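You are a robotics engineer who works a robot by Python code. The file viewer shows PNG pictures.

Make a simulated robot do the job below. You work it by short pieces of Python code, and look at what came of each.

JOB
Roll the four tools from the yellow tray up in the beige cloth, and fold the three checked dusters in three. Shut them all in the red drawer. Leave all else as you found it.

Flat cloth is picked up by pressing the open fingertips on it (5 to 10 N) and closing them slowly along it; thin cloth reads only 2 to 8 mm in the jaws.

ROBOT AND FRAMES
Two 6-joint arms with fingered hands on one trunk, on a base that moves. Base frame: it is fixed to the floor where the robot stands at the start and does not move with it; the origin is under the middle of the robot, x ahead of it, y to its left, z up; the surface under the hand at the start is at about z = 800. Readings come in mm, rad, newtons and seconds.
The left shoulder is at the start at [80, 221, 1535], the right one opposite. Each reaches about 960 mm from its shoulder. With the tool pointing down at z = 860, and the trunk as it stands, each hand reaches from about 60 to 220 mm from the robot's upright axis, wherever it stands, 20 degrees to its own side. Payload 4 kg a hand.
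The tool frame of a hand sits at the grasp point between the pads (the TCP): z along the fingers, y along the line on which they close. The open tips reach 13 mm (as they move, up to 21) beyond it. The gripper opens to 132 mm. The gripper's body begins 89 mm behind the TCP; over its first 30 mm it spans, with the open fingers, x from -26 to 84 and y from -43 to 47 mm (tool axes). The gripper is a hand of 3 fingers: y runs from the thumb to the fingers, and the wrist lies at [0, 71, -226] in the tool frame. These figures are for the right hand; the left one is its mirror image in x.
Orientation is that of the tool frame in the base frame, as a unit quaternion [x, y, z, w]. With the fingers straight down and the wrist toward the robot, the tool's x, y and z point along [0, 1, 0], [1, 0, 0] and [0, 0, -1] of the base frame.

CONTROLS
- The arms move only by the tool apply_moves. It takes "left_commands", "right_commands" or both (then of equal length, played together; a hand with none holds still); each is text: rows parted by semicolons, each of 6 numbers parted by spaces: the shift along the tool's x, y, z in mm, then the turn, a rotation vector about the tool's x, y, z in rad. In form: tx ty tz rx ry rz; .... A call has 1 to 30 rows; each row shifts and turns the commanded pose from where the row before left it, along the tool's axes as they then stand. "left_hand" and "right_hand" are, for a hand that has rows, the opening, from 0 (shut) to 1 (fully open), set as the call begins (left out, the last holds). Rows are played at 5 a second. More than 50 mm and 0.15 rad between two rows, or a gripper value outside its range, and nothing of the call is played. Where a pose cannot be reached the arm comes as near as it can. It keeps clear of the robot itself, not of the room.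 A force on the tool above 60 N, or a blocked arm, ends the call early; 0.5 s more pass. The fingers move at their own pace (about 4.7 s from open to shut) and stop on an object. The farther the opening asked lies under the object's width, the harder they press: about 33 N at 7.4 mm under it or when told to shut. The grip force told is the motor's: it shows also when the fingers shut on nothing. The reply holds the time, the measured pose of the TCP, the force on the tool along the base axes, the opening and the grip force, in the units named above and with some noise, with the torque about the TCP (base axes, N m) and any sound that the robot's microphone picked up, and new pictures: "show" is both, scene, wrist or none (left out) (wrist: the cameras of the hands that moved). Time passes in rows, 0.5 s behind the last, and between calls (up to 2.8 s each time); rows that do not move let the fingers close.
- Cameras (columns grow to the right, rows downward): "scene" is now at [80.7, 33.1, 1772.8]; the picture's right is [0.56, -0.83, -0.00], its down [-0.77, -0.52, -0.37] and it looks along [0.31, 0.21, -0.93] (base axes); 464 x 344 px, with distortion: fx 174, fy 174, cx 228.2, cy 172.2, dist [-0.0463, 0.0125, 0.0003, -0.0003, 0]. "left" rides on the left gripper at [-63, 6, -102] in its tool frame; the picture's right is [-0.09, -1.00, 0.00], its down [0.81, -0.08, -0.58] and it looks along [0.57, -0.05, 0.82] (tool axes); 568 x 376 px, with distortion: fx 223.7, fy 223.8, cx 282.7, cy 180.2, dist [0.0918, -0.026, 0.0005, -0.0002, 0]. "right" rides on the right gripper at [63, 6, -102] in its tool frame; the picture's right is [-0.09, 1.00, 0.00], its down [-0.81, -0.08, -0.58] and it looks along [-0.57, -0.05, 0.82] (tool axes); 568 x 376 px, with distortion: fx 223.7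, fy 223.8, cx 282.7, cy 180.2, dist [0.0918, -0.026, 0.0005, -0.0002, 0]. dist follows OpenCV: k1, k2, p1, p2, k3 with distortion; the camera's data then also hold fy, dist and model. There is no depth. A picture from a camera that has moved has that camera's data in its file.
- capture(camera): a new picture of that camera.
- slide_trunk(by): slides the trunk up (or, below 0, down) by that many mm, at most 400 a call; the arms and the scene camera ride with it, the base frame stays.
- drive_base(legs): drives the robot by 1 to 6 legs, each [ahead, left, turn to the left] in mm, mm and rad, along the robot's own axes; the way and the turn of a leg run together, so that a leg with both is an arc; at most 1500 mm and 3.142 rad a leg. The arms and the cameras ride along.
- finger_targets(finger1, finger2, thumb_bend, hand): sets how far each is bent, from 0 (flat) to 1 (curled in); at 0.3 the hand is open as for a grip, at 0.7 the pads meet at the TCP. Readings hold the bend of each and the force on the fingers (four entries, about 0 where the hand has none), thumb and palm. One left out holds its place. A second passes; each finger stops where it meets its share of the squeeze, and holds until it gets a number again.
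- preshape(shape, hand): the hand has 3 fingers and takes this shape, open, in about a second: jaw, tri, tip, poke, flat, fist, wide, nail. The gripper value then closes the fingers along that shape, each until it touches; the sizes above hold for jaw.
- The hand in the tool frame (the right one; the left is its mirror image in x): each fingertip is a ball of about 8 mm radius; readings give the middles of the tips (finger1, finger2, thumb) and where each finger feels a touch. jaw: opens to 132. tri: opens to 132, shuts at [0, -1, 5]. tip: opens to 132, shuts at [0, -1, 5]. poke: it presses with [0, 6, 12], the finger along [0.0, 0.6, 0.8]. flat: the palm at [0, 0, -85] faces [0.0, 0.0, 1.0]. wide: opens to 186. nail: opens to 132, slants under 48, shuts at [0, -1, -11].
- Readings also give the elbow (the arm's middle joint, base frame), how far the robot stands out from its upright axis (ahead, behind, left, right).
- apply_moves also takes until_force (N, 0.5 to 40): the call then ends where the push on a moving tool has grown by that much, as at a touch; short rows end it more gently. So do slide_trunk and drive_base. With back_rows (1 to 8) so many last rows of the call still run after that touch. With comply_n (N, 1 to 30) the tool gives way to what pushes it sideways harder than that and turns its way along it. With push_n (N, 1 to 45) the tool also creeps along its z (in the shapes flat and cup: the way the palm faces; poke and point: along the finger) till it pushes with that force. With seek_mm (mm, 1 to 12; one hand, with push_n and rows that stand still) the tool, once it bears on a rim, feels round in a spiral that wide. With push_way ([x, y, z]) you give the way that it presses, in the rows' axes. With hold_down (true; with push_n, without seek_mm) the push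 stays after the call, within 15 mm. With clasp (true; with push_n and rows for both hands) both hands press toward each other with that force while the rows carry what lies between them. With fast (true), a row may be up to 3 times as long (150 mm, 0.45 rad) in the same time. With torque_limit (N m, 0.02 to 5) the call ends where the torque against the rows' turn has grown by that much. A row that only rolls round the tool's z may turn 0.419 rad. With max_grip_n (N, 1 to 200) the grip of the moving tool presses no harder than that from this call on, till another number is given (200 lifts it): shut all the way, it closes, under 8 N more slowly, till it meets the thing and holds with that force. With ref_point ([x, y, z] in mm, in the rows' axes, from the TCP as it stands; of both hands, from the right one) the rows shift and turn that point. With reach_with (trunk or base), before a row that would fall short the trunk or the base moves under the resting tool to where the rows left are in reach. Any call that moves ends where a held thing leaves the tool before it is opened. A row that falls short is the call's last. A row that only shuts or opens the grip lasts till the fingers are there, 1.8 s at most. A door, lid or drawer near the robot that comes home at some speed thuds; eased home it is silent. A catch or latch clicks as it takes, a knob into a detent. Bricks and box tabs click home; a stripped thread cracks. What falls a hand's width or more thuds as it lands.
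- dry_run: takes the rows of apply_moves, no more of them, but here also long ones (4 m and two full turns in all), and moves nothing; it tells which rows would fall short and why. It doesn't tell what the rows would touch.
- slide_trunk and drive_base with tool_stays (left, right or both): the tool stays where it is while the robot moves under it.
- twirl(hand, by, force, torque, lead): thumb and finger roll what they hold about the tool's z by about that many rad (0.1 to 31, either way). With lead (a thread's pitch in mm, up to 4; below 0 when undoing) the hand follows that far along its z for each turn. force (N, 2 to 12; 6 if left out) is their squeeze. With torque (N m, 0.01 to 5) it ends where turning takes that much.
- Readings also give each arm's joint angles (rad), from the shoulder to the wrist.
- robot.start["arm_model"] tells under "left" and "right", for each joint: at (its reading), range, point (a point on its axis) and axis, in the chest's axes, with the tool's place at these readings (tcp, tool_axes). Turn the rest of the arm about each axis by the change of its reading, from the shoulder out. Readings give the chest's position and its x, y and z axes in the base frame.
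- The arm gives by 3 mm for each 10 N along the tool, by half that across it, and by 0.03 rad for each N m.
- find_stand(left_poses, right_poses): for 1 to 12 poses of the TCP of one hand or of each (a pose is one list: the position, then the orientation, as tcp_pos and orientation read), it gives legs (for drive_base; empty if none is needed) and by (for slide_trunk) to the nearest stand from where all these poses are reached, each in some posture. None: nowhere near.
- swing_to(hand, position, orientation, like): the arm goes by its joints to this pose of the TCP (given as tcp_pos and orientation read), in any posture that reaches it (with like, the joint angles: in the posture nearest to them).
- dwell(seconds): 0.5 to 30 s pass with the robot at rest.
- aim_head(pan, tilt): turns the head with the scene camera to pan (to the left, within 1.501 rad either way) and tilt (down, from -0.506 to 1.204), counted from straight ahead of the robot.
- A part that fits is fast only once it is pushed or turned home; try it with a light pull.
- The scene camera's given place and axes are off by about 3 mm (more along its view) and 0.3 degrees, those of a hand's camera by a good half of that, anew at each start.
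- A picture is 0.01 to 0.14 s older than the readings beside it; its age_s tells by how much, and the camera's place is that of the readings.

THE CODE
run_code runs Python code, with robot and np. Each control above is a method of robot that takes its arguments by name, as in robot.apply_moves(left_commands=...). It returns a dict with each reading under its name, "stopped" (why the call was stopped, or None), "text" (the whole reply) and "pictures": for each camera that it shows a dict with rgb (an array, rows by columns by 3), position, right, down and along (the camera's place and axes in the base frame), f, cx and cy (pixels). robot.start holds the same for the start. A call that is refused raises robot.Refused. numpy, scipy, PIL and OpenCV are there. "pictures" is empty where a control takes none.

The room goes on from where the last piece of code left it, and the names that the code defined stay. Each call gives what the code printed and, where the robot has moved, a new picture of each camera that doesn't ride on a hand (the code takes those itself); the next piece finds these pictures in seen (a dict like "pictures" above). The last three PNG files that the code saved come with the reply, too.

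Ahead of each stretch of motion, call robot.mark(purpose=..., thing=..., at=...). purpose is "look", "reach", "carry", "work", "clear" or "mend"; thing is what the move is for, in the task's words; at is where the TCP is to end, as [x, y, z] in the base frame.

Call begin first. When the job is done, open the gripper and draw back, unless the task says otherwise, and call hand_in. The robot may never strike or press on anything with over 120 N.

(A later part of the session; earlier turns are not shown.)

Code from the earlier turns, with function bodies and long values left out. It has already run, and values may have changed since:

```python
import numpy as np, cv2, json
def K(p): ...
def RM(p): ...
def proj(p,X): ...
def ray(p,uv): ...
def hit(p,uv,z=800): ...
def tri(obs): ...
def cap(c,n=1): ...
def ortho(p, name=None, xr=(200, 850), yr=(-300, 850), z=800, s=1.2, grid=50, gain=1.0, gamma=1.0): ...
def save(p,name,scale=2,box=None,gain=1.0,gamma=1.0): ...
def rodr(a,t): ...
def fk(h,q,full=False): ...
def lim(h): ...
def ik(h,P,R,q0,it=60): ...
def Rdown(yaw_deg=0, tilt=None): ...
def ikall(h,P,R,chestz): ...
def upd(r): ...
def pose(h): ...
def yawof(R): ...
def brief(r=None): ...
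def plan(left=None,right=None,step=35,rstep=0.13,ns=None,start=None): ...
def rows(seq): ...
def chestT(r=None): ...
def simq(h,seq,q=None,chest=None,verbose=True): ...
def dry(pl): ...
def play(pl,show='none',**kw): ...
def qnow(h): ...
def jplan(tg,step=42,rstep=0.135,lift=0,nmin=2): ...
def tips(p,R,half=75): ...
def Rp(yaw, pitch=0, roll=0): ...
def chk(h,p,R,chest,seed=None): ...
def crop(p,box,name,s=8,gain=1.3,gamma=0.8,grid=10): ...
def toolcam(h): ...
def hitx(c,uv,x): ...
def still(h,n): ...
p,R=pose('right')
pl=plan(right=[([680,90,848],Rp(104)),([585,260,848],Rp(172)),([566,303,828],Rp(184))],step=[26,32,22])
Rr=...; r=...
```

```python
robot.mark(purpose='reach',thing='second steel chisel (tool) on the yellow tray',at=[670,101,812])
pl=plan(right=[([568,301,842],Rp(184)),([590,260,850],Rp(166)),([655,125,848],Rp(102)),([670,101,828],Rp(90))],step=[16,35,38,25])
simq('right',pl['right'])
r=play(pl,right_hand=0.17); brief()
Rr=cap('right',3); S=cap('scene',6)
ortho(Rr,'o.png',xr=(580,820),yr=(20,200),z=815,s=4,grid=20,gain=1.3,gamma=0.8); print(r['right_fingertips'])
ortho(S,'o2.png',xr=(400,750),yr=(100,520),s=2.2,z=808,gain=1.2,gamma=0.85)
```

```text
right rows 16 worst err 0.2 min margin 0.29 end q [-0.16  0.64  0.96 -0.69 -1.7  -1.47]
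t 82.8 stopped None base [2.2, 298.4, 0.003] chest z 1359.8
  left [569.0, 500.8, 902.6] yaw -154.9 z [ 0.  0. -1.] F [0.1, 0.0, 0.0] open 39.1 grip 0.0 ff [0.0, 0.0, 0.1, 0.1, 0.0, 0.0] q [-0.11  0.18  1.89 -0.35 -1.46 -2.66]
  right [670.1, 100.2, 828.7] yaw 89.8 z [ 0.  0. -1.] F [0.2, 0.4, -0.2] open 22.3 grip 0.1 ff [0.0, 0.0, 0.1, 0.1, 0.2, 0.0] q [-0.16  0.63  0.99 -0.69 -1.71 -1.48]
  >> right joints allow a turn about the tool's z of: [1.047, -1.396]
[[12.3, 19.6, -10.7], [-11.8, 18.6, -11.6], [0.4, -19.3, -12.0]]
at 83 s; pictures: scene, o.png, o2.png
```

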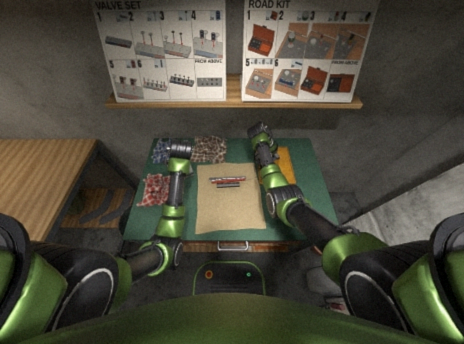

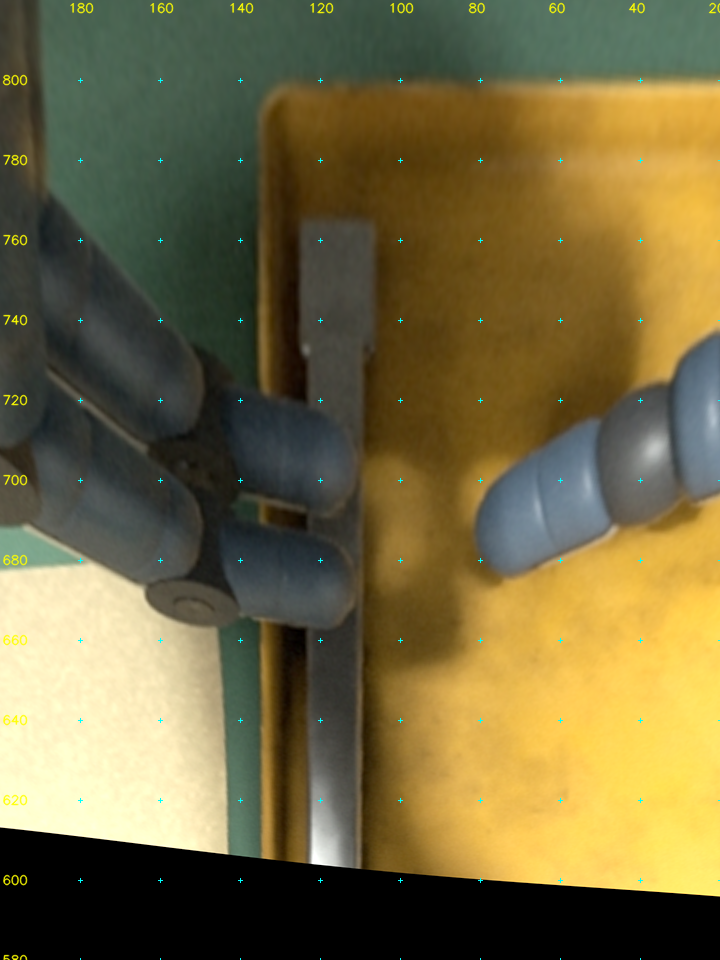

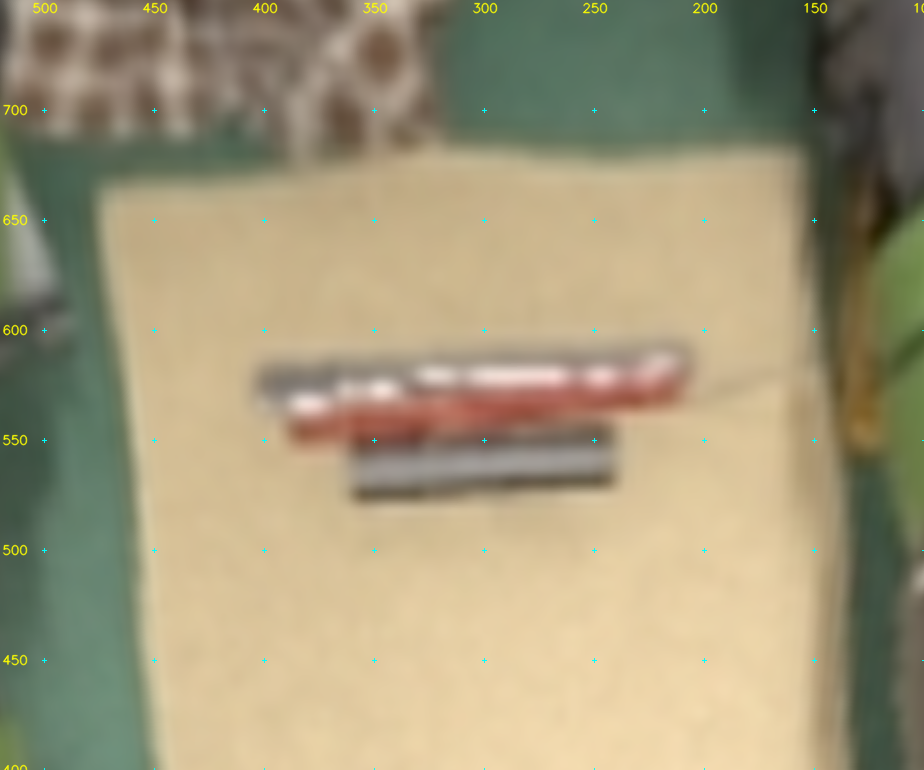

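```python
robot.mark(purpose='work',thing='second steel chisel (tool)',at=[670,66,812])
r=play(plan(right=[([669,101.5,806],Rp(90))],step=4),until_force=3); brief()
p,R=pose('right')
r=play(plan(right=[(p+[0,-36,0],Rp(90))],step=7),push_n=3.5); brief()
Rr=cap('right',3)
ortho(Rr,'o.png',xr=(580,820),yr=(0,180),z=815,s=4,grid=20,gain=1.3,gamma=0.8); print(r['right_fingertips'])
```

```text
t 84.7 stopped stopped in row 6 (right hand): the force on the tool changed by as much as was asked; the commanded pose now lies on the row's line, as far along as the tool got base [2.3, 298.4, 0.003] chest z 1359.7
  left [569.4, 500.7, 902.5] yaw -154.9 z [ 0.  0. -1.] F [-0.3, -0.2, -0.1] open 39.1 grip 0.0 ff [0.1, 0.1, 0.0, 0.1, 0.1, 0.0] q [-0.11  0.18  1.89 -0.35 -1.46 -2.66]
  right [669.2, 101.7, 810.1] yaw 89.9 z [-0. -0. -1.] F [0.2, 0.6, 1.1] open 22.3 grip 0.0 ff [0.9, 0.2, 0.0, 0.0, 0.0, 0.1] q [-0.16  0.64  0.92 -0.7  -1.66 -1.43]
  >> right joints allow a turn about the tool's z of: [0.873, -1.396]
  >> stopped in row 6 (right hand): the force on the tool changed by as much as was asked; the commanded pose now lies on the row's line, as far along as the tool got
t 86.5 stopped None base [2.3, 298.4, 0.003] chest z 1359.8
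  left [569.2, 500.7, 902.6] yaw -154.9 z [ 0.  0. -1.] F [-0.3, -0.2, 0.0] open 39.1 grip 0.0 ff [0.0, 0.0, 0.0, 0.0, 0.0, 0.0] q [-0.11  0.18  1.89 -0.35 -1.46 -2.66]
  right [669.1, 64.9, 805.8] yaw 90.5 z [ 0.01 -0.   -1.  ] F [0.4, 0.2, -0.2] open 22.0 grip 0.0 ff [0.1, 0.0, 0.1, 0.0, 0.0, 0.0] q [-0.1   0.61  0.95 -0.7  -1.62 -1.49]
  >> right joints allow a turn about the tool's z of: [0.873, -1.396]
[[12.3, 19.6, -10.7], [-11.8, 18.6, -11.6], [0.4, -19.3, -12.0]]
at 87 s; pictures: scene, o.png
```

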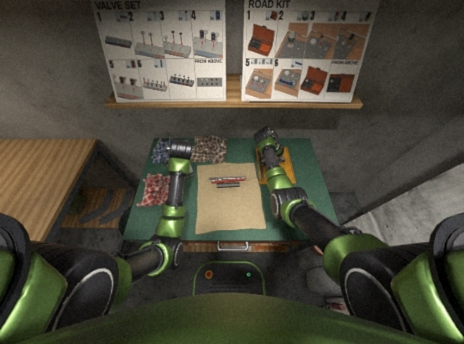

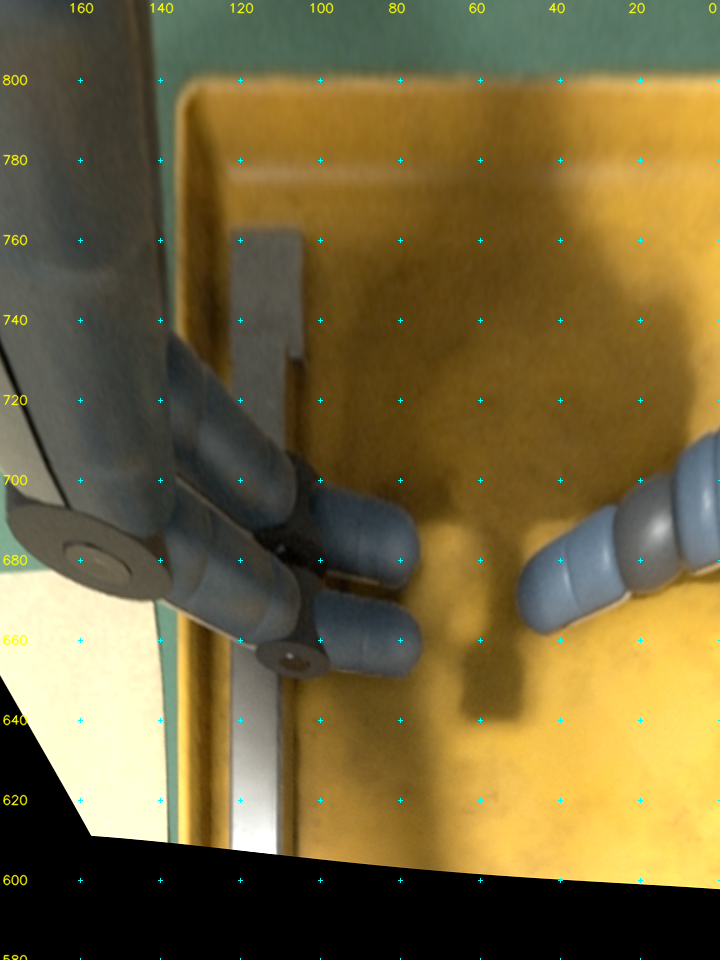

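```python
robot.mark(purpose='mend',thing='second steel chisel (tool)',at=[669,108,808])
r=play(plan(right=[([669,80,816],Rp(90)),([669,107.5,817],Rp(90))],step=16))
r=play(plan(right=[([669,107.5,802],Rp(90))],step=3),until_force=5); brief()
p,R=pose('right')
r=play(plan(right=[(p+[0,-1,0],Rp(90)),(p+[0,-9,0],Rp(90))],ns=[3,4]),push_n=6); brief()
Rr=cap('right',3)
ortho(Rr,'o.png',xr=(580,820),yr=(0,180),z=815,s=4,grid=20,gain=1.3,gamma=0.8); print(r['right_fingertips'])
```

```text
t 89.4 stopped stopped in row 5 (right hand): the force on the tool changed by as much as was asked; the commanded pose now lies on the row's line, as far along as the tool got base [2.3, 298.4, 0.003] chest z 1359.7
  left [569.8, 500.7, 902.4] yaw -154.9 z [ 0.  0. -1.] F [-0.2, 0.0, -0.2] open 39.1 grip 0.1 ff [0.0, 0.0, 0.1, 0.1, 0.0, 0.0] q [-0.11  0.18  1.89 -0.35 -1.46 -2.66]
  right [669.6, 107.8, 810.8] yaw 89.9 z [ 0.    0.01 -1.  ] F [0.3, -0.6, 1.8] open 22.0 grip 0.0 ff [0.5, 1.1, 0.1, 0.0, 0.1, 0.0] q [-0.17  0.63  0.93 -0.68 -1.67 -1.43]
  >> right joints allow a turn about the tool's z of: [0.873, -1.396]
  >> stopped in row 5 (right hand): the force on the tool changed by as much as was asked; the commanded pose now lies on the row's line, as far along as the tool got
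t 91.3 stopped None base [2.3, 298.4, 0.003] chest z 1359.8
  left [568.9, 501.2, 902.7] yaw -154.9 z [ 0.  0. -1.] F [-0.1, 0.0, -0.2] open 39.1 grip 0.0 ff [0.1, 0.0, 0.1, 0.0, 0.0, 0.0] q [-0.11  0.18  1.89 -0.35 -1.46 -2.66]
  right [669.5, 99.8, 810.5] yaw 89.9 z [ 0. -0. -1.] F [0.4, 2.0, 5.8] open 22.3 grip 0.0 ff [3.3, 2.3, 0.0, 0.0, 0.0, 0.0] q [-0.16  0.63  0.93 -0.69 -1.66 -1.44]
  >> right joints allow a turn about the tool's z of: [0.698, -1.396]
[[11.6, 20.1, -9.9], [-12.3, 19.9, -10.1], [0.4, -19.3, -12.0]]
at 91 s; pictures: scene, o.png
```

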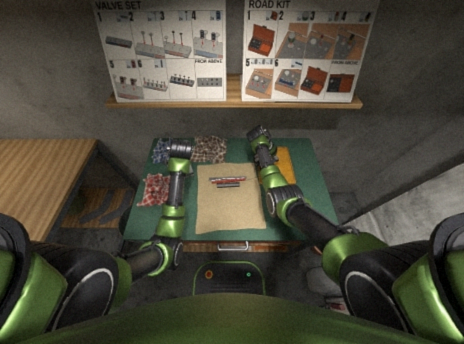

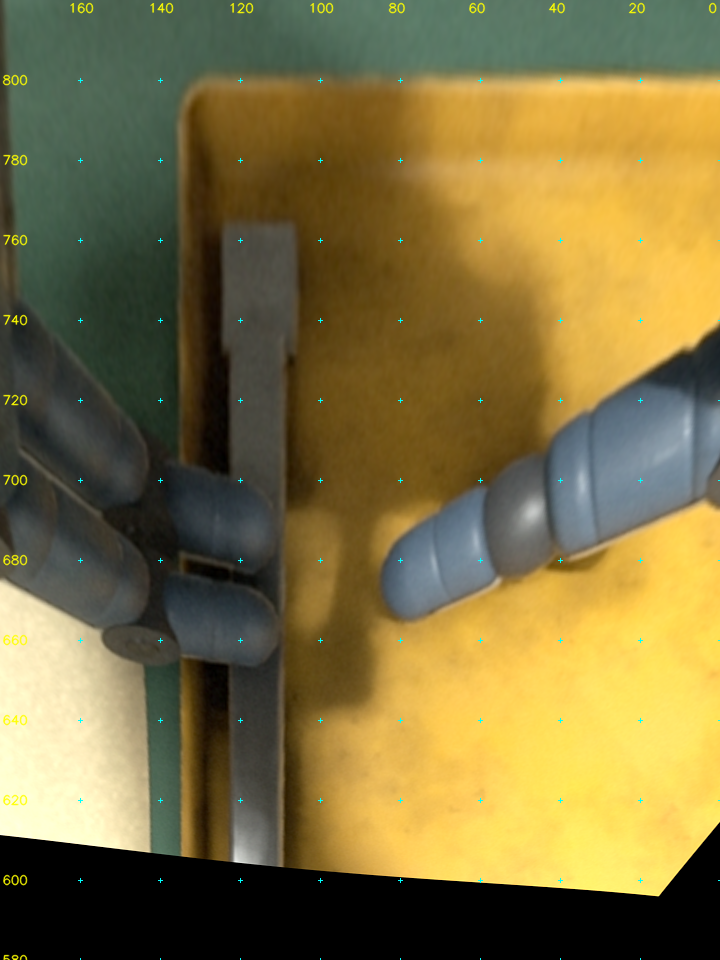

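```python
r=play(plan(right=[([669,98,832],Rp(90)),([669,75.5,836],Rp(90))],ns=[3,8]),right_hand=0.65); brief(); print(r['right_fingertips'])
ft=np.array(r['right_fingertips']); yb=ft[:2,1].mean()
r=play(plan(right=[([669,126.5-yb,818],Rp(90))],step=3),until_force=5); brief()
p,R=pose('right')
r=play(plan(right=[(p+[0,-1,0],Rp(90)),(p+[0,-11,0],Rp(90))],ns=[2,4]),push_n=5); brief()
Rr=cap('right',3)
ortho(Rr,'o.png',xr=(580,820),yr=(0,180),z=815,s=4,grid=20,gain=1.3,gamma=0.8); print(r['right_fingertips'])
```

```text
t 94.0 stopped None base [2.3, 298.4, 0.003] chest z 1359.8
  left [569.2, 500.7, 902.6] yaw -154.9 z [ 0.  0. -1.] F [0.0, 0.2, -0.2] open 39.1 grip 0.3 ff [0.0, 0.1, 0.0, 0.0, 0.1, 0.0] q [-0.11  0.18  1.89 -0.35 -1.46 -2.66]
  right [668.8, 74.4, 833.4] yaw 89.9 z [-0. -0. -1.] F [0.1, 0.2, -0.2] open 86.1 grip 0.2 ff [0.0, 0.0, 0.0, 0.0, 0.0, 0.0] q [-0.12  0.61  1.03 -0.7  -1.7  -1.52]
  >> right joints allow a turn about the tool's z of: [1.222, -1.396]
[[12.0, 50.9, 5.2], [-12.5, 52.0, 6.4], [0.3, -52.0, 3.8]]
t 95.6 stopped None base [2.3, 298.4, 0.003] chest z 1359.8
  left [569.2, 500.8, 902.6] yaw -154.9 z [ 0.  0. -1.] F [0.0, 0.0, -0.3] open 39.1 grip 0.0 ff [0.1, 0.0, 0.0, 0.1, 0.1, 0.0] q [-0.11  0.18  1.89 -0.35 -1.46 -2.66]
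  right [668.3, 75.0, 818.6] yaw 89.9 z [-0. -0. -1.] F [0.2, -0.3, 0.9] open 86.1 grip 0.1 ff [0.0, 0.7, 0.0, 0.1, 0.0, 0.0] q [-0.12  0.61  0.98 -0.7  -1.67 -1.5 ]
  >> right joints allow a turn about the tool's z of: [1.047, -1.396]
t 97.4 stopped None base [2.3, 298.4, 0.003] chest z 1359.8
  left [569.0, 501.1, 902.6] yaw -154.9 z [ 0.  0. -1.] F [0.0, 0.1, -0.1] open 39.1 grip 0.1 ff [0.0, 0.1, 0.1, 0.0, 0.0, 0.0] q [-0.11  0.18  1.89 -0.35 -1.46 -2.66]
  right [669.5, 65.3, 817.5] yaw 90.5 z [-0.    0.01 -1.  ] F [-0.2, 2.1, 6.0] open 84.4 grip 0.0 ff [2.5, 2.0, 0.0, 0.1, 1.4, 0.0] q [-0.1   0.61  0.98 -0.69 -1.64 -1.52]
  >> right joints allow a turn about the tool's z of: [0.873, -1.396]
[[12.0, 50.9, 5.2], [-12.4, 49.8, 5.0], [0.3, -52.0, 3.8]]
at 97 s; pictures: scene, o.png
```

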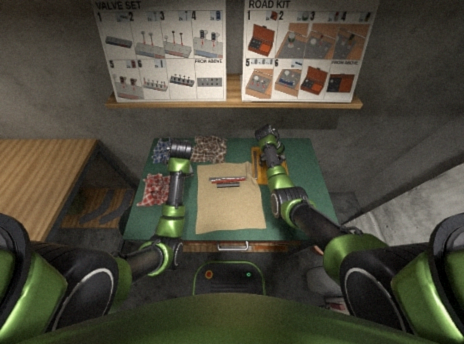

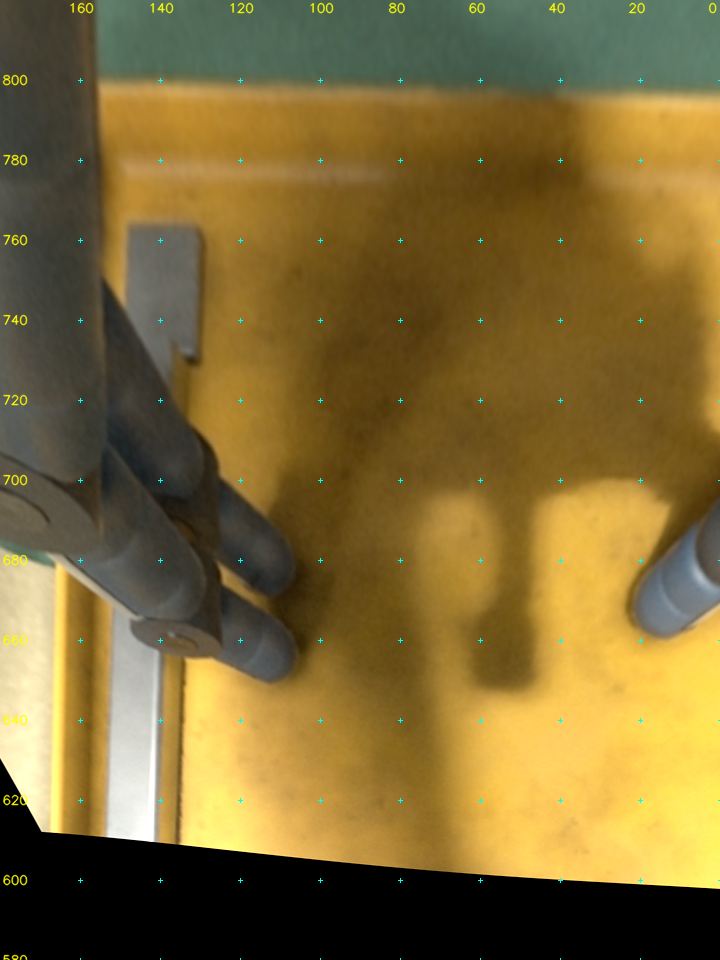

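```python
S=cap('scene',10); L=cap('left',4)
ortho(S,'o2.png',xr=(280,850),yr=(-120,520),s=1.8,z=806,gain=1.2,gamma=0.85)
save(L,'l.png'); save(Rr,'r.png')
```

```text
at 97 s; pictures: o2.png, l.png, r.png
```

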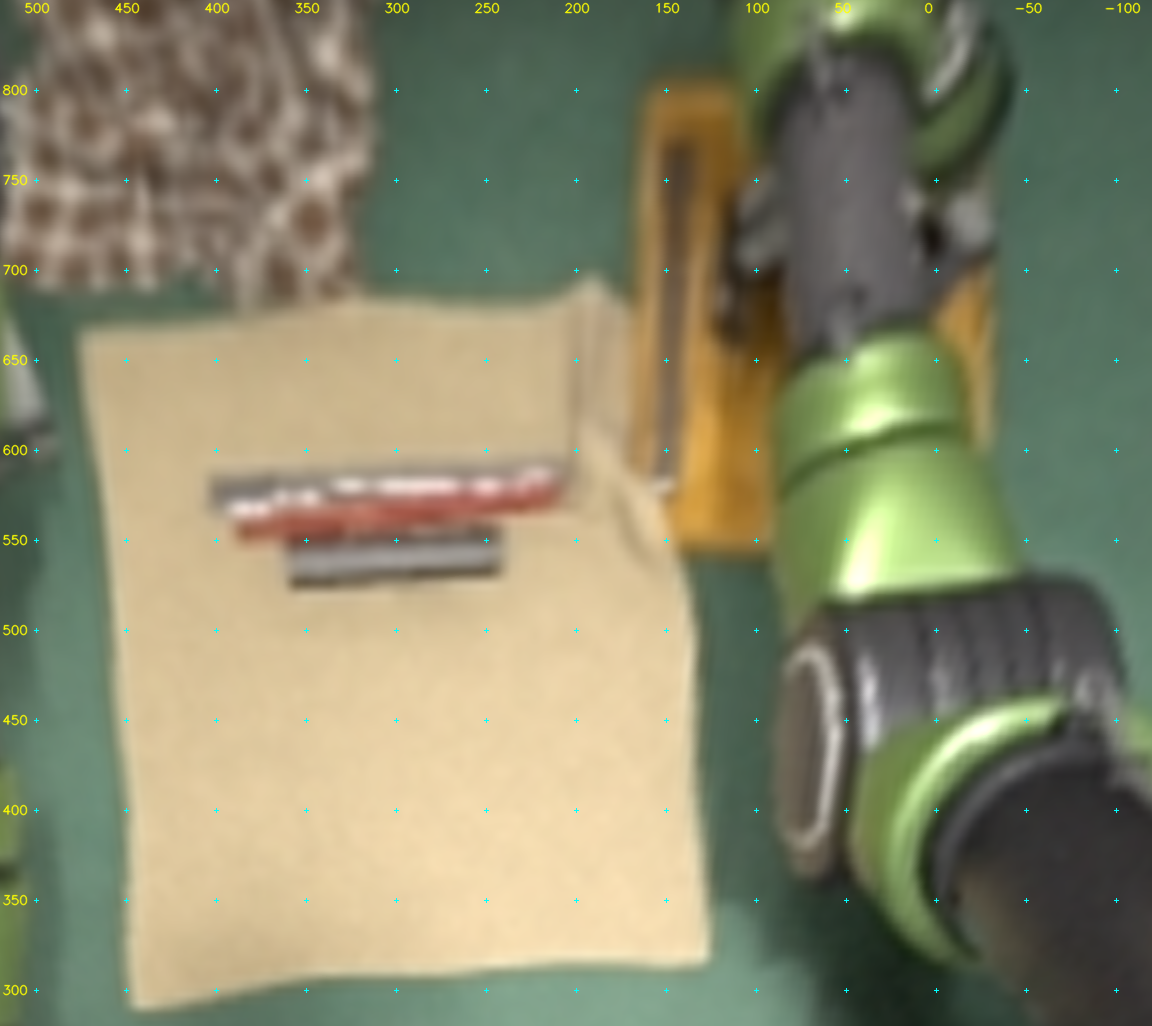

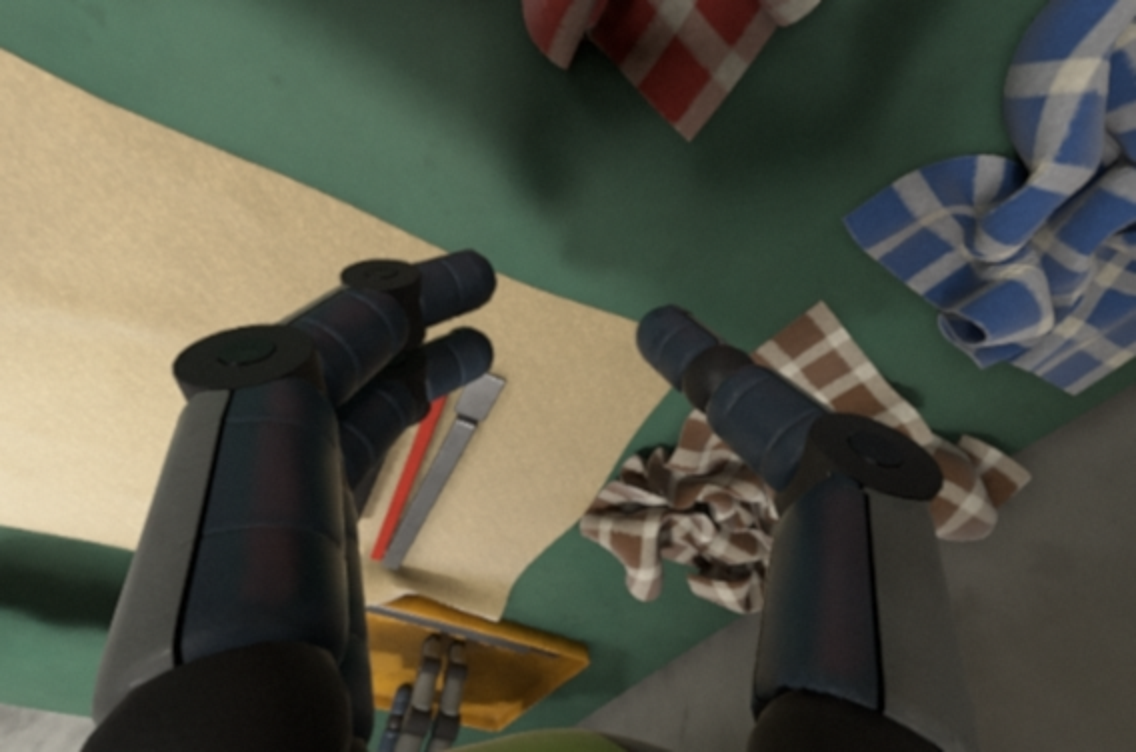

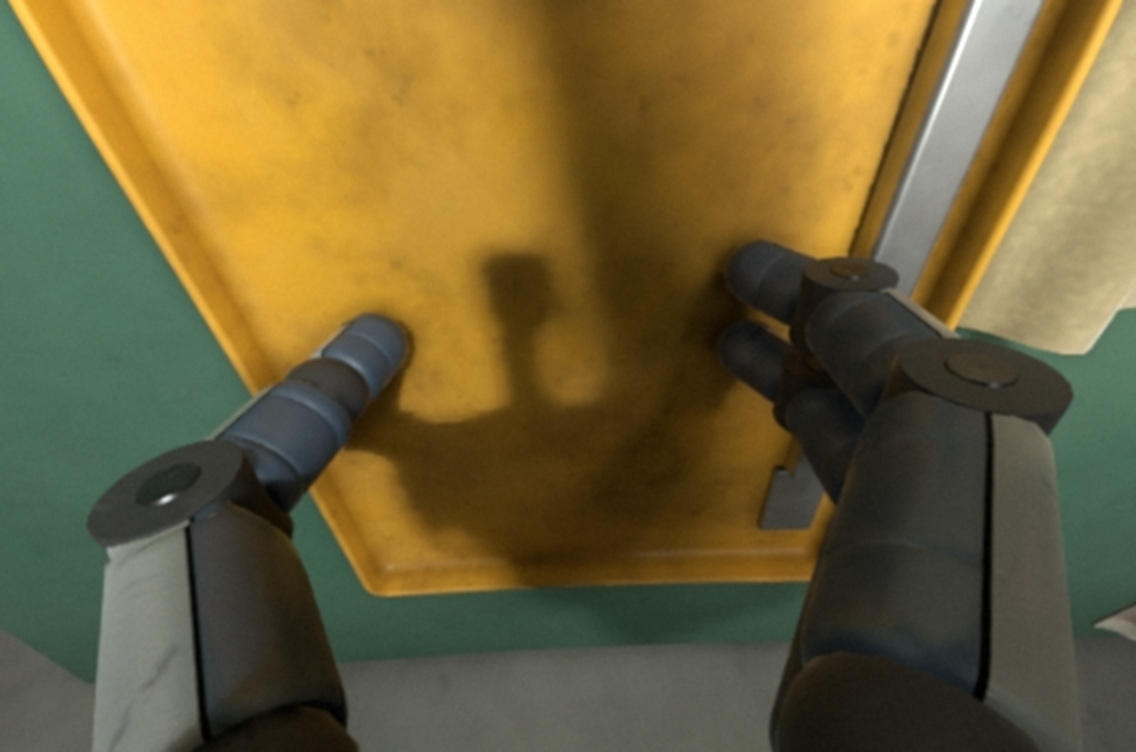

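```python
robot.mark(purpose='mend',thing='yellow tray',at=[672,8,821])
r=play(plan(right=[([670,60,821],Rp(90)),([674,38,821],Rp(90)),([674,8,821],Rp(90))],step=[8,12,7])); brief()
robot.mark(purpose='reach',thing='second steel chisel (tool)',at=[669,75,826])
r=play(plan(right=[([673,14,838],Rp(90)),([669,75,840],Rp(90))],step=[12,25])); brief()
Rr=cap('right',4); S=cap('scene',8)
ortho(Rr,'o.png',xr=(580,820),yr=(-80,180),z=815,s=4,grid=20,gain=1.3,gamma=0.8); print(r['right_fingertips'])
ortho(S,'o2.png',xr=(280,850),yr=(-120,520),s=1.8,z=806,gain=1.2,gamma=0.85)
```

```text
t 99.5 stopped None base [2.3, 298.4, 0.003] chest z 1359.7
  left [569.3, 500.6, 902.6] yaw -154.9 z [ 0.  0. -1.] F [0.1, -0.1, -0.3] open 39.1 grip 0.1 ff [0.0, 0.1, 0.0, 0.0, 0.1, 0.0] q [-0.11  0.18  1.89 -0.35 -1.46 -2.66]
  right [673.4, 7.2, 818.8] yaw 90.0 z [-0.  0. -1.] F [0.3, 1.7, -0.6] open 85.0 grip 0.0 ff [0.1, 0.0, 0.0, 0.0, 2.0, 0.0] q [-0.    0.62  0.98 -0.7  -1.59 -1.58]
  >> right joints allow a turn about the tool's z of: [0.873, -1.222]
t 101.1 stopped None base [2.3, 298.4, 0.003] chest z 1359.8
  left [569.3, 500.7, 902.6] yaw -154.9 z [ 0.  0. -1.] F [0.0, -0.1, 0.2] open 39.1 grip 0.1 ff [0.1, 0.0, 0.1, 0.1, 0.0, 0.0] q [-0.11  0.18  1.89 -0.35 -1.46 -2.66]
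  right [668.4, 74.4, 839.7] yaw 90.0 z [ 0. -0. -1.] F [0.0, 0.2, -0.2] open 84.7 grip 0.1 ff [0.0, 0.0, 0.0, 0.0, 0.0, 0.0] q [-0.12  0.61  1.05 -0.7  -1.71 -1.54]
  >> right joints allow a turn about the tool's z of: [0.873, -1.396]
[[11.8, 50.2, 4.6], [-12.4, 49.8, 5.0], [-0.1, -53.0, 3.0]]
at 101 s; pictures: scene, o.png, o2.png
```

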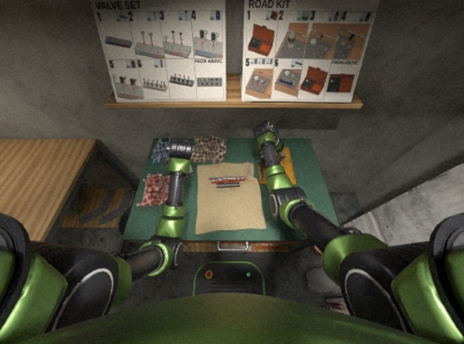

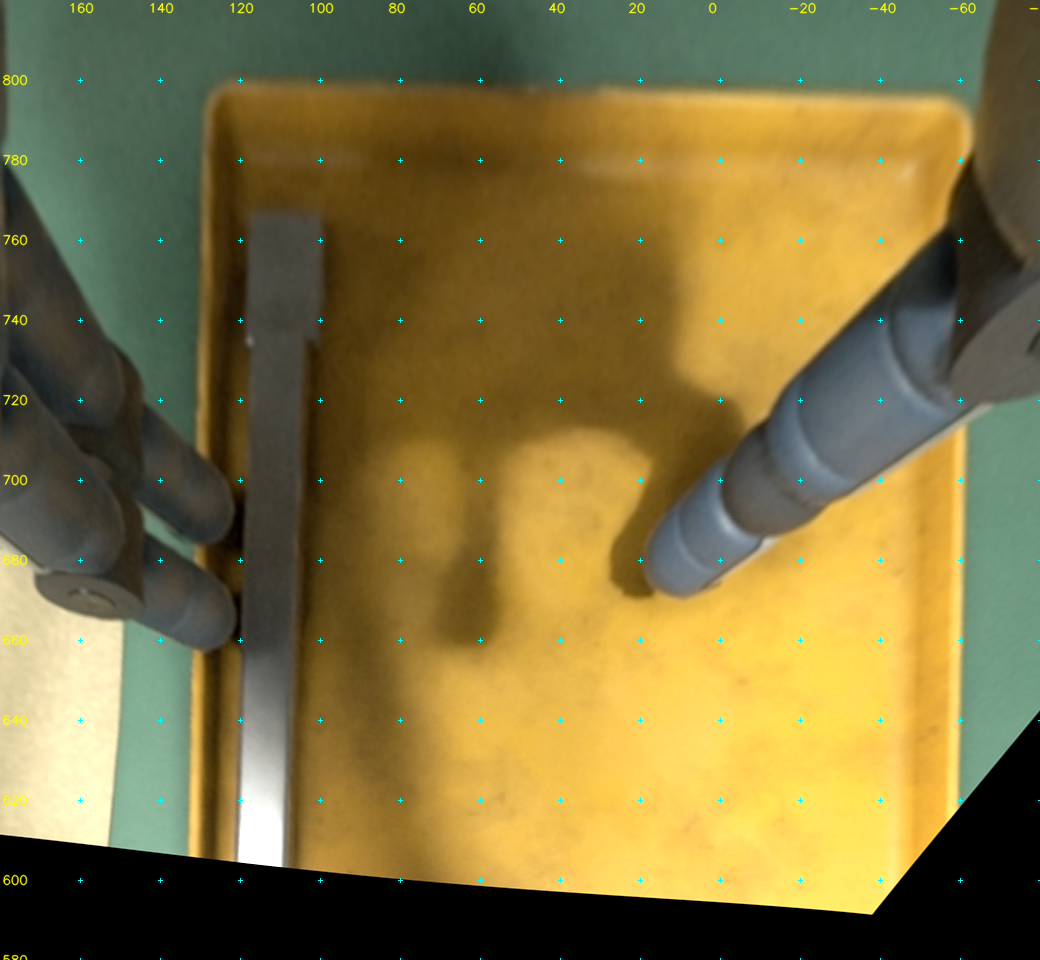

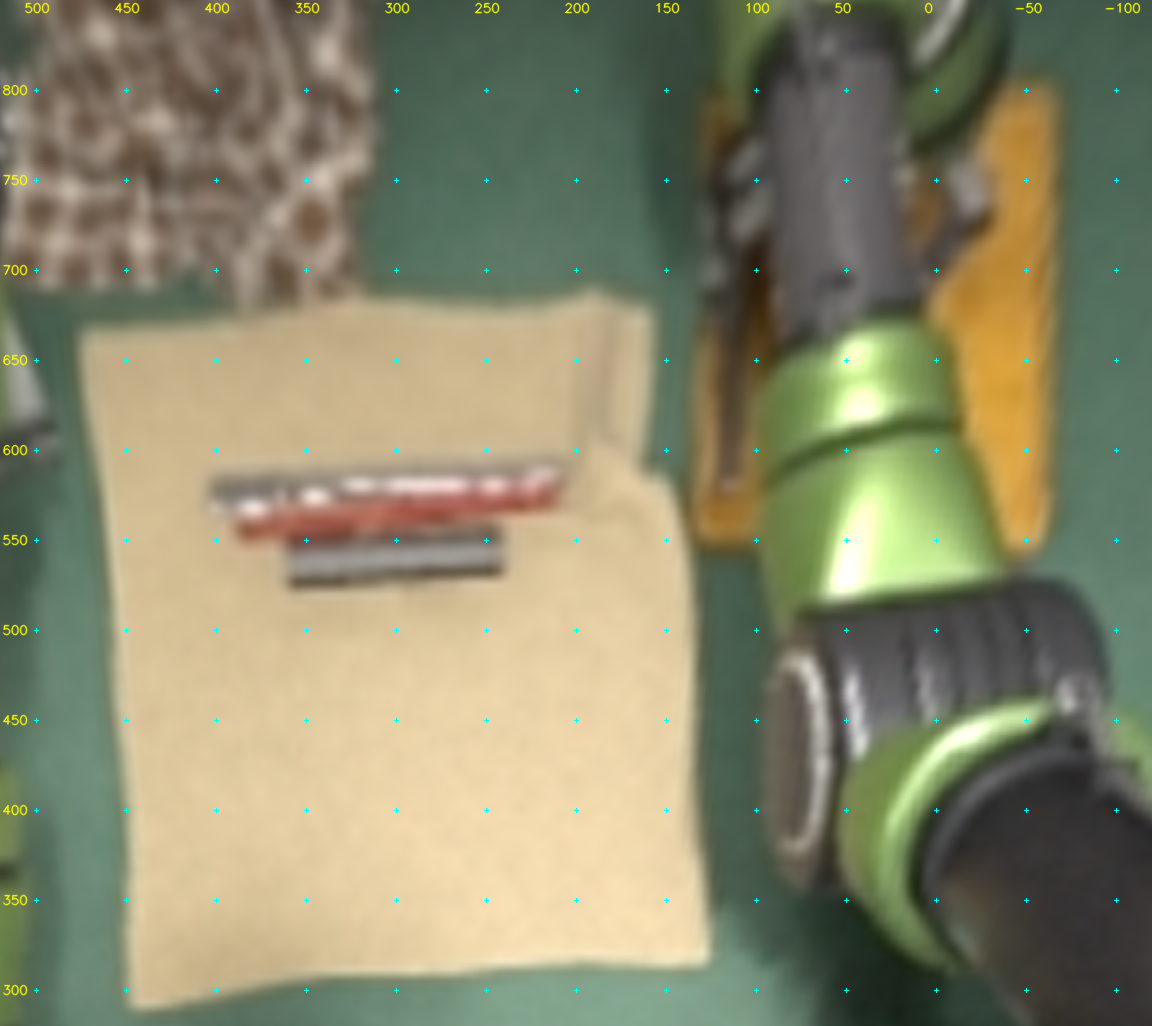

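```python
robot.mark(purpose='work',thing='second steel chisel (tool)',at=[669,50,820])
r=play(plan(right=[([669,73.5,830],Rp(89)),([669,73.5,817],Rp(89))],step=[5,3]),until_force=6); brief()
p,R=pose('right')
r=play(plan(right=[(p+[0,-1,0],Rp(89)),(p+[0,-8,0],Rp(89))],ns=[3,4]),push_n=6); brief()
Rr=cap('right',3)
ortho(Rr,'o.png',xr=(580,820),yr=(0,180),z=815,s=4,grid=20,gain=1.3,gamma=0.8); print(r['right_fingertips'])
```

```text
t 103.1 stopped stopped in row 7 (right hand): the force on the tool changed by as much as was asked; the commanded pose now lies on the row's line, as far along as the tool got base [2.2, 298.4, 0.003] chest z 1359.7
  left [569.4, 500.5, 902.6] yaw -154.9 z [ 0.  0. -1.] F [0.3, -0.1, 0.0] open 39.1 grip 0.1 ff [0.1, 0.0, 0.0, 0.0, 0.0, 0.0] q [-0.11  0.18  1.89 -0.35 -1.46 -2.66]
  right [670.2, 72.9, 825.3] yaw 89.0 z [ 0.01  0.01 -1.  ] F [0.0, -1.2, 1.8] open 85.3 grip 0.0 ff [2.1, 0.7, 0.1, 0.1, 0.1, 0.1] q [-0.11  0.61  1.   -0.69 -1.68 -1.5 ]
  >> right joints allow a turn about the tool's z of: [1.047, -1.396]
  >> stopped in row 7 (right hand): the force on the tool changed by as much as was asked; the commanded pose now lies on the row's line, as far along as the tool got
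t 105.1 stopped None base [2.2, 298.5, 0.003] chest z 1359.8
  left [568.9, 501.3, 902.6] yaw -154.9 z [ 0.  0. -1.] F [0.3, -0.1, 0.0] open 39.1 grip 0.1 ff [0.0, 0.0, 0.1, 0.0, 0.0, 0.1] q [-0.11  0.18  1.89 -0.35 -1.46 -2.66]
  right [670.1, 67.8, 824.3] yaw 89.0 z [ 0.    0.01 -1.  ] F [0.5, 3.1, 5.5] open 87.9 grip 0.1 ff [3.0, 2.6, 0.0, 0.1, 0.0, 0.1] q [-0.1   0.62  0.99 -0.69 -1.67 -1.5 ]
  >> right joints allow a turn about the tool's z of: [0.873, -1.396]
[[11.6, 52.9, 5.1], [-11.0, 54.2, 5.2], [-0.1, -53.0, 3.0]]
at 105 s; pictures: scene, o.png
```

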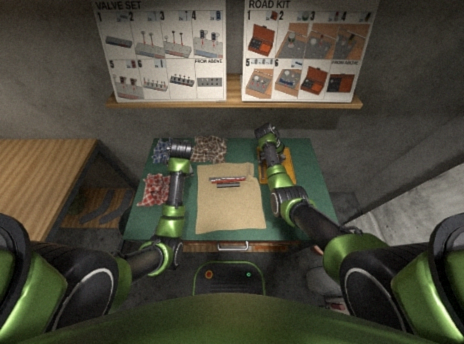

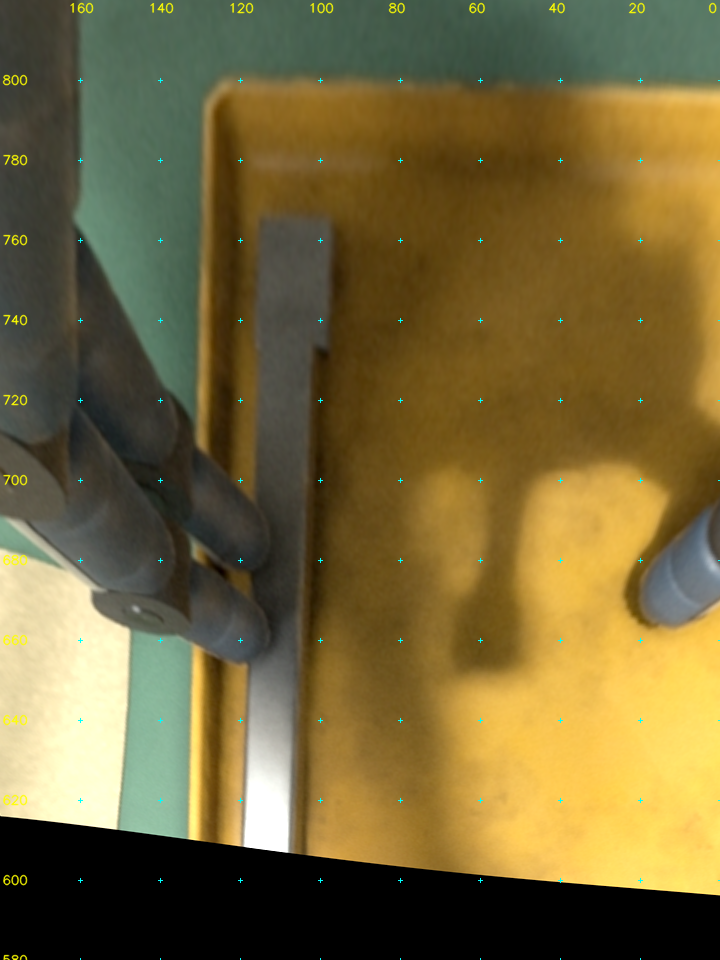

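```python
p,R=pose('right')
r=play(plan(right=[(p+[0,-36,0],Rp(89))],step=5),push_n=5); brief()
Rr=cap('right',3)
ortho(Rr,'o.png',xr=(580,820),yr=(-70,150),z=815,s=4,grid=20,gain=1.3,gamma=0.8); print(r['right_fingertips'])
```

```text
t 107.3 stopped None base [2.3, 298.4, 0.003] chest z 1359.8
  left [568.9, 501.0, 902.8] yaw -154.9 z [ 0.  0. -1.] F [-0.1, -0.1, 0.1] open 39.1 grip 0.1 ff [0.1, 0.0, 0.0, 0.1, 0.1, 0.0] q [-0.11  0.18  1.89 -0.35 -1.46 -2.66]
  right [670.3, 31.9, 825.4] yaw 89.1 z [ 0.  0. -1.] F [0.4, 2.9, 5.8] open 85.5 grip 0.1 ff [2.7, 4.3, 0.0, 0.0, 0.1, 0.0] q [-0.04  0.61  1.01 -0.7  -1.64 -1.56]
  >> right joints allow a turn about the tool's z of: [0.873, -1.396]
[[12.2, 50.2, 4.8], [-11.7, 51.2, 4.6], [-0.1, -53.0, 3.0]]
at 107 s; pictures: scene, o.png
```

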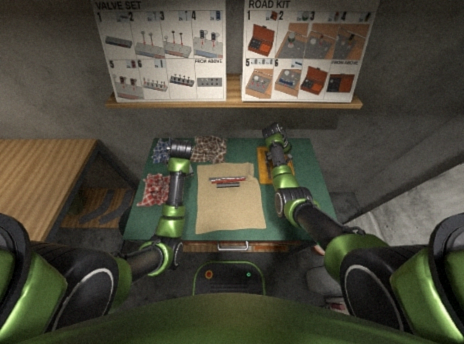

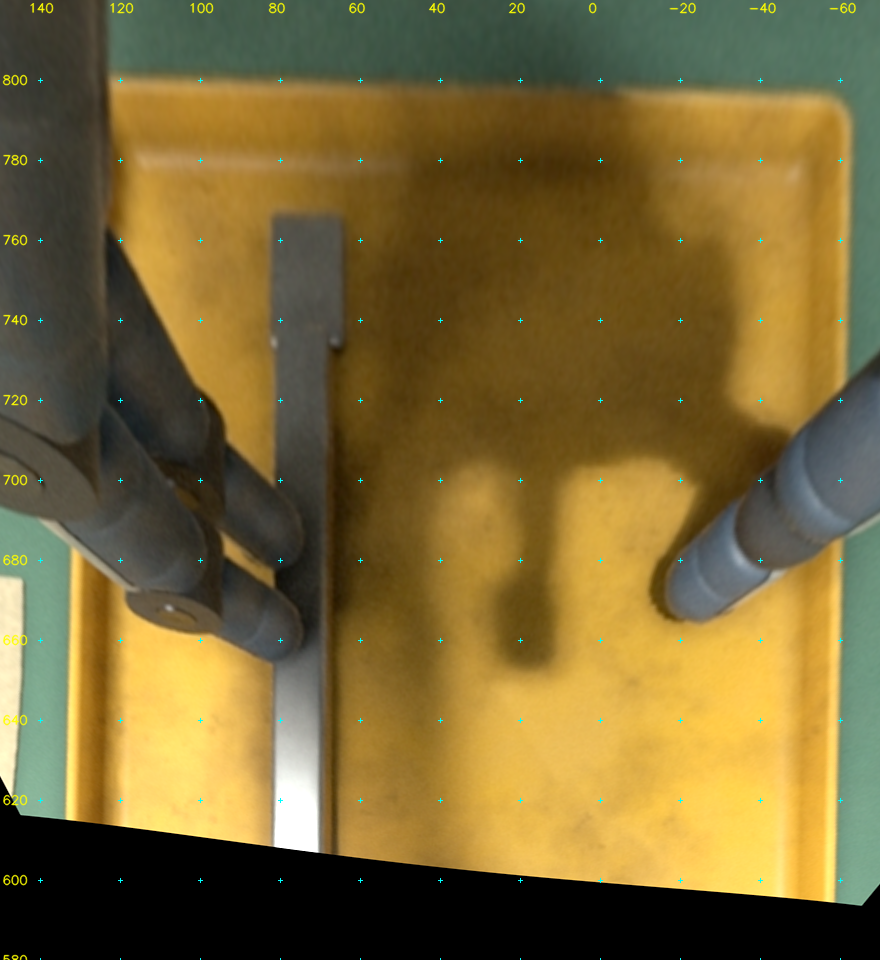

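```python
robot.mark(purpose='reach',thing='second steel chisel (tool)',at=[671,75.5,803])
r=play(plan(right=[([670,33,838],Rp(89))],ns=[2]))
r=play(plan(right=[([671,75.5,836],Rp(89.6)),([671,75.5,820],Rp(89.6))],ns=[8,4]),right_hand=0.17); brief()
r=play(plan(right=[([671,75.5,797],Rp(89.6))],step=4),until_force=3); brief()
r=play(still('right',5),right_hand=0.0,max_grip_n=7,push_n=3); brief(); print(r['right_fingertips'])
robot.mark(purpose='carry',thing='second steel chisel (tool)',at=[579,303,812])
p,R=pose('right')
r=play(plan(right=[(p+[0,0,32],R)],step=8)); brief()
Rr=cap('right',3); save(Rr,'r.png')
```

```text
t 111.0 stopped None base [2.3, 298.4, 0.003] chest z 1359.8
  left [569.2, 500.7, 902.6] yaw -154.9 z [ 0.  0. -1.] F [-0.1, 0.2, 0.2] open 39.1 grip 0.1 ff [0.0, 0.0, 0.0, 0.1, 0.1, 0.0] q [-0.11  0.18  1.89 -0.35 -1.46 -2.66]
  right [671.4, 76.0, 820.9] yaw 89.5 z [-0.01 -0.01 -1.  ] F [0.1, 0.0, 0.3] open 22.0 grip 0.0 ff [0.0, 0.1, 0.0, 0.1, 0.1, 0.0] q [-0.12  0.63  0.96 -0.7  -1.67 -1.49]
  >> right joints allow a turn about the tool's z of: [0.873, -1.396]
t 112.8 stopped stopped in row 6 (right hand): the force on the tool changed by as much as was asked; the commanded pose now lies on the row's line, as far along as the tool got base [2.3, 298.4, 0.003] chest z 1359.7
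  left [569.7, 500.8, 902.4] yaw -154.9 z [ 0.  0. -1.] F [-0.3, -0.1, -0.1] open 39.1 grip 0.0 ff [0.0, 0.0, 0.0, 0.1, 0.0, 0.0] q [-0.11  0.18  1.89 -0.35 -1.46 -2.66]
  right [671.8, 75.2, 802.6] yaw 89.5 z [ 0. -0. -1.] F [0.2, 0.4, 1.5] open 22.3 grip 0.0 ff [0.0, 0.1, 0.0, 0.0, 1.4, 0.0] q [-0.12  0.63  0.91 -0.7  -1.62 -1.45]
  >> right joints allow a turn about the tool's z of: [0.698, -1.396]
  >> stopped in row 6 (right hand): the force on the tool changed by as much as was asked; the commanded pose now lies on the row's line, as far along as the tool got
t 115.4 stopped None base [2.2, 298.4, 0.003] chest z 1359.8
  left [569.1, 500.7, 902.7] yaw -154.9 z [ 0.  0. -1.] F [0.0, -0.2, -0.1] open 39.1 grip 0.0 ff [0.0, 0.0, 0.0, 0.0, 0.1, 0.0] q [-0.11  0.18  1.89 -0.35 -1.46 -2.66]
  right [671.3, 75.2, 801.8] yaw 89.5 z [ 0. -0. -1.] F [-0.5, 0.2, 2.7] open 10.7 grip 7.0 ff [3.1, 3.1, 0.1, 0.1, 7.3, 0.1] q [-0.12  0.63  0.9  -0.69 -1.62 -1.45]
  >> right joints allow a turn about the tool's z of: [0.698, -1.396]
[[11.9, 13.4, -11.3], [-12.4, 13.1, -10.9], [-0.6, -14.9, -13.3]]
t 116.5 stopped stopped in row 4 (right hand): the held thing left the tool; the commanded pose is now the measured one base [2.3, 298.4, 0.003] chest z 1359.7
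  left [569.2, 500.7, 902.5] yaw -154.9 z [ 0.  0. -1.] F [0.0, 0.0, -0.1] open 39.1 grip 0.0 ff [0.1, 0.0, 0.1, 0.0, 0.1, 0.0] q [-0.11  0.18  1.89 -0.35 -1.46 -2.66]
  right [670.9, 75.6, 828.5] yaw 89.5 z [ 0. -0. -1.] F [0.1, 0.5, -0.4] open 0.0 grip 0.2 ff [0.0, 0.1, 0.0, 0.1, 0.1, 0.1] q [-0.12  0.62  1.   -0.7  -1.69 -1.5 ]
  >> right joints allow a turn about the tool's z of: [1.047, -1.396]
  >> stopped in row 4 (right hand): the held thing left the tool; the commanded pose is now the measured one
at 117 s; pictures: scene, r.png
```

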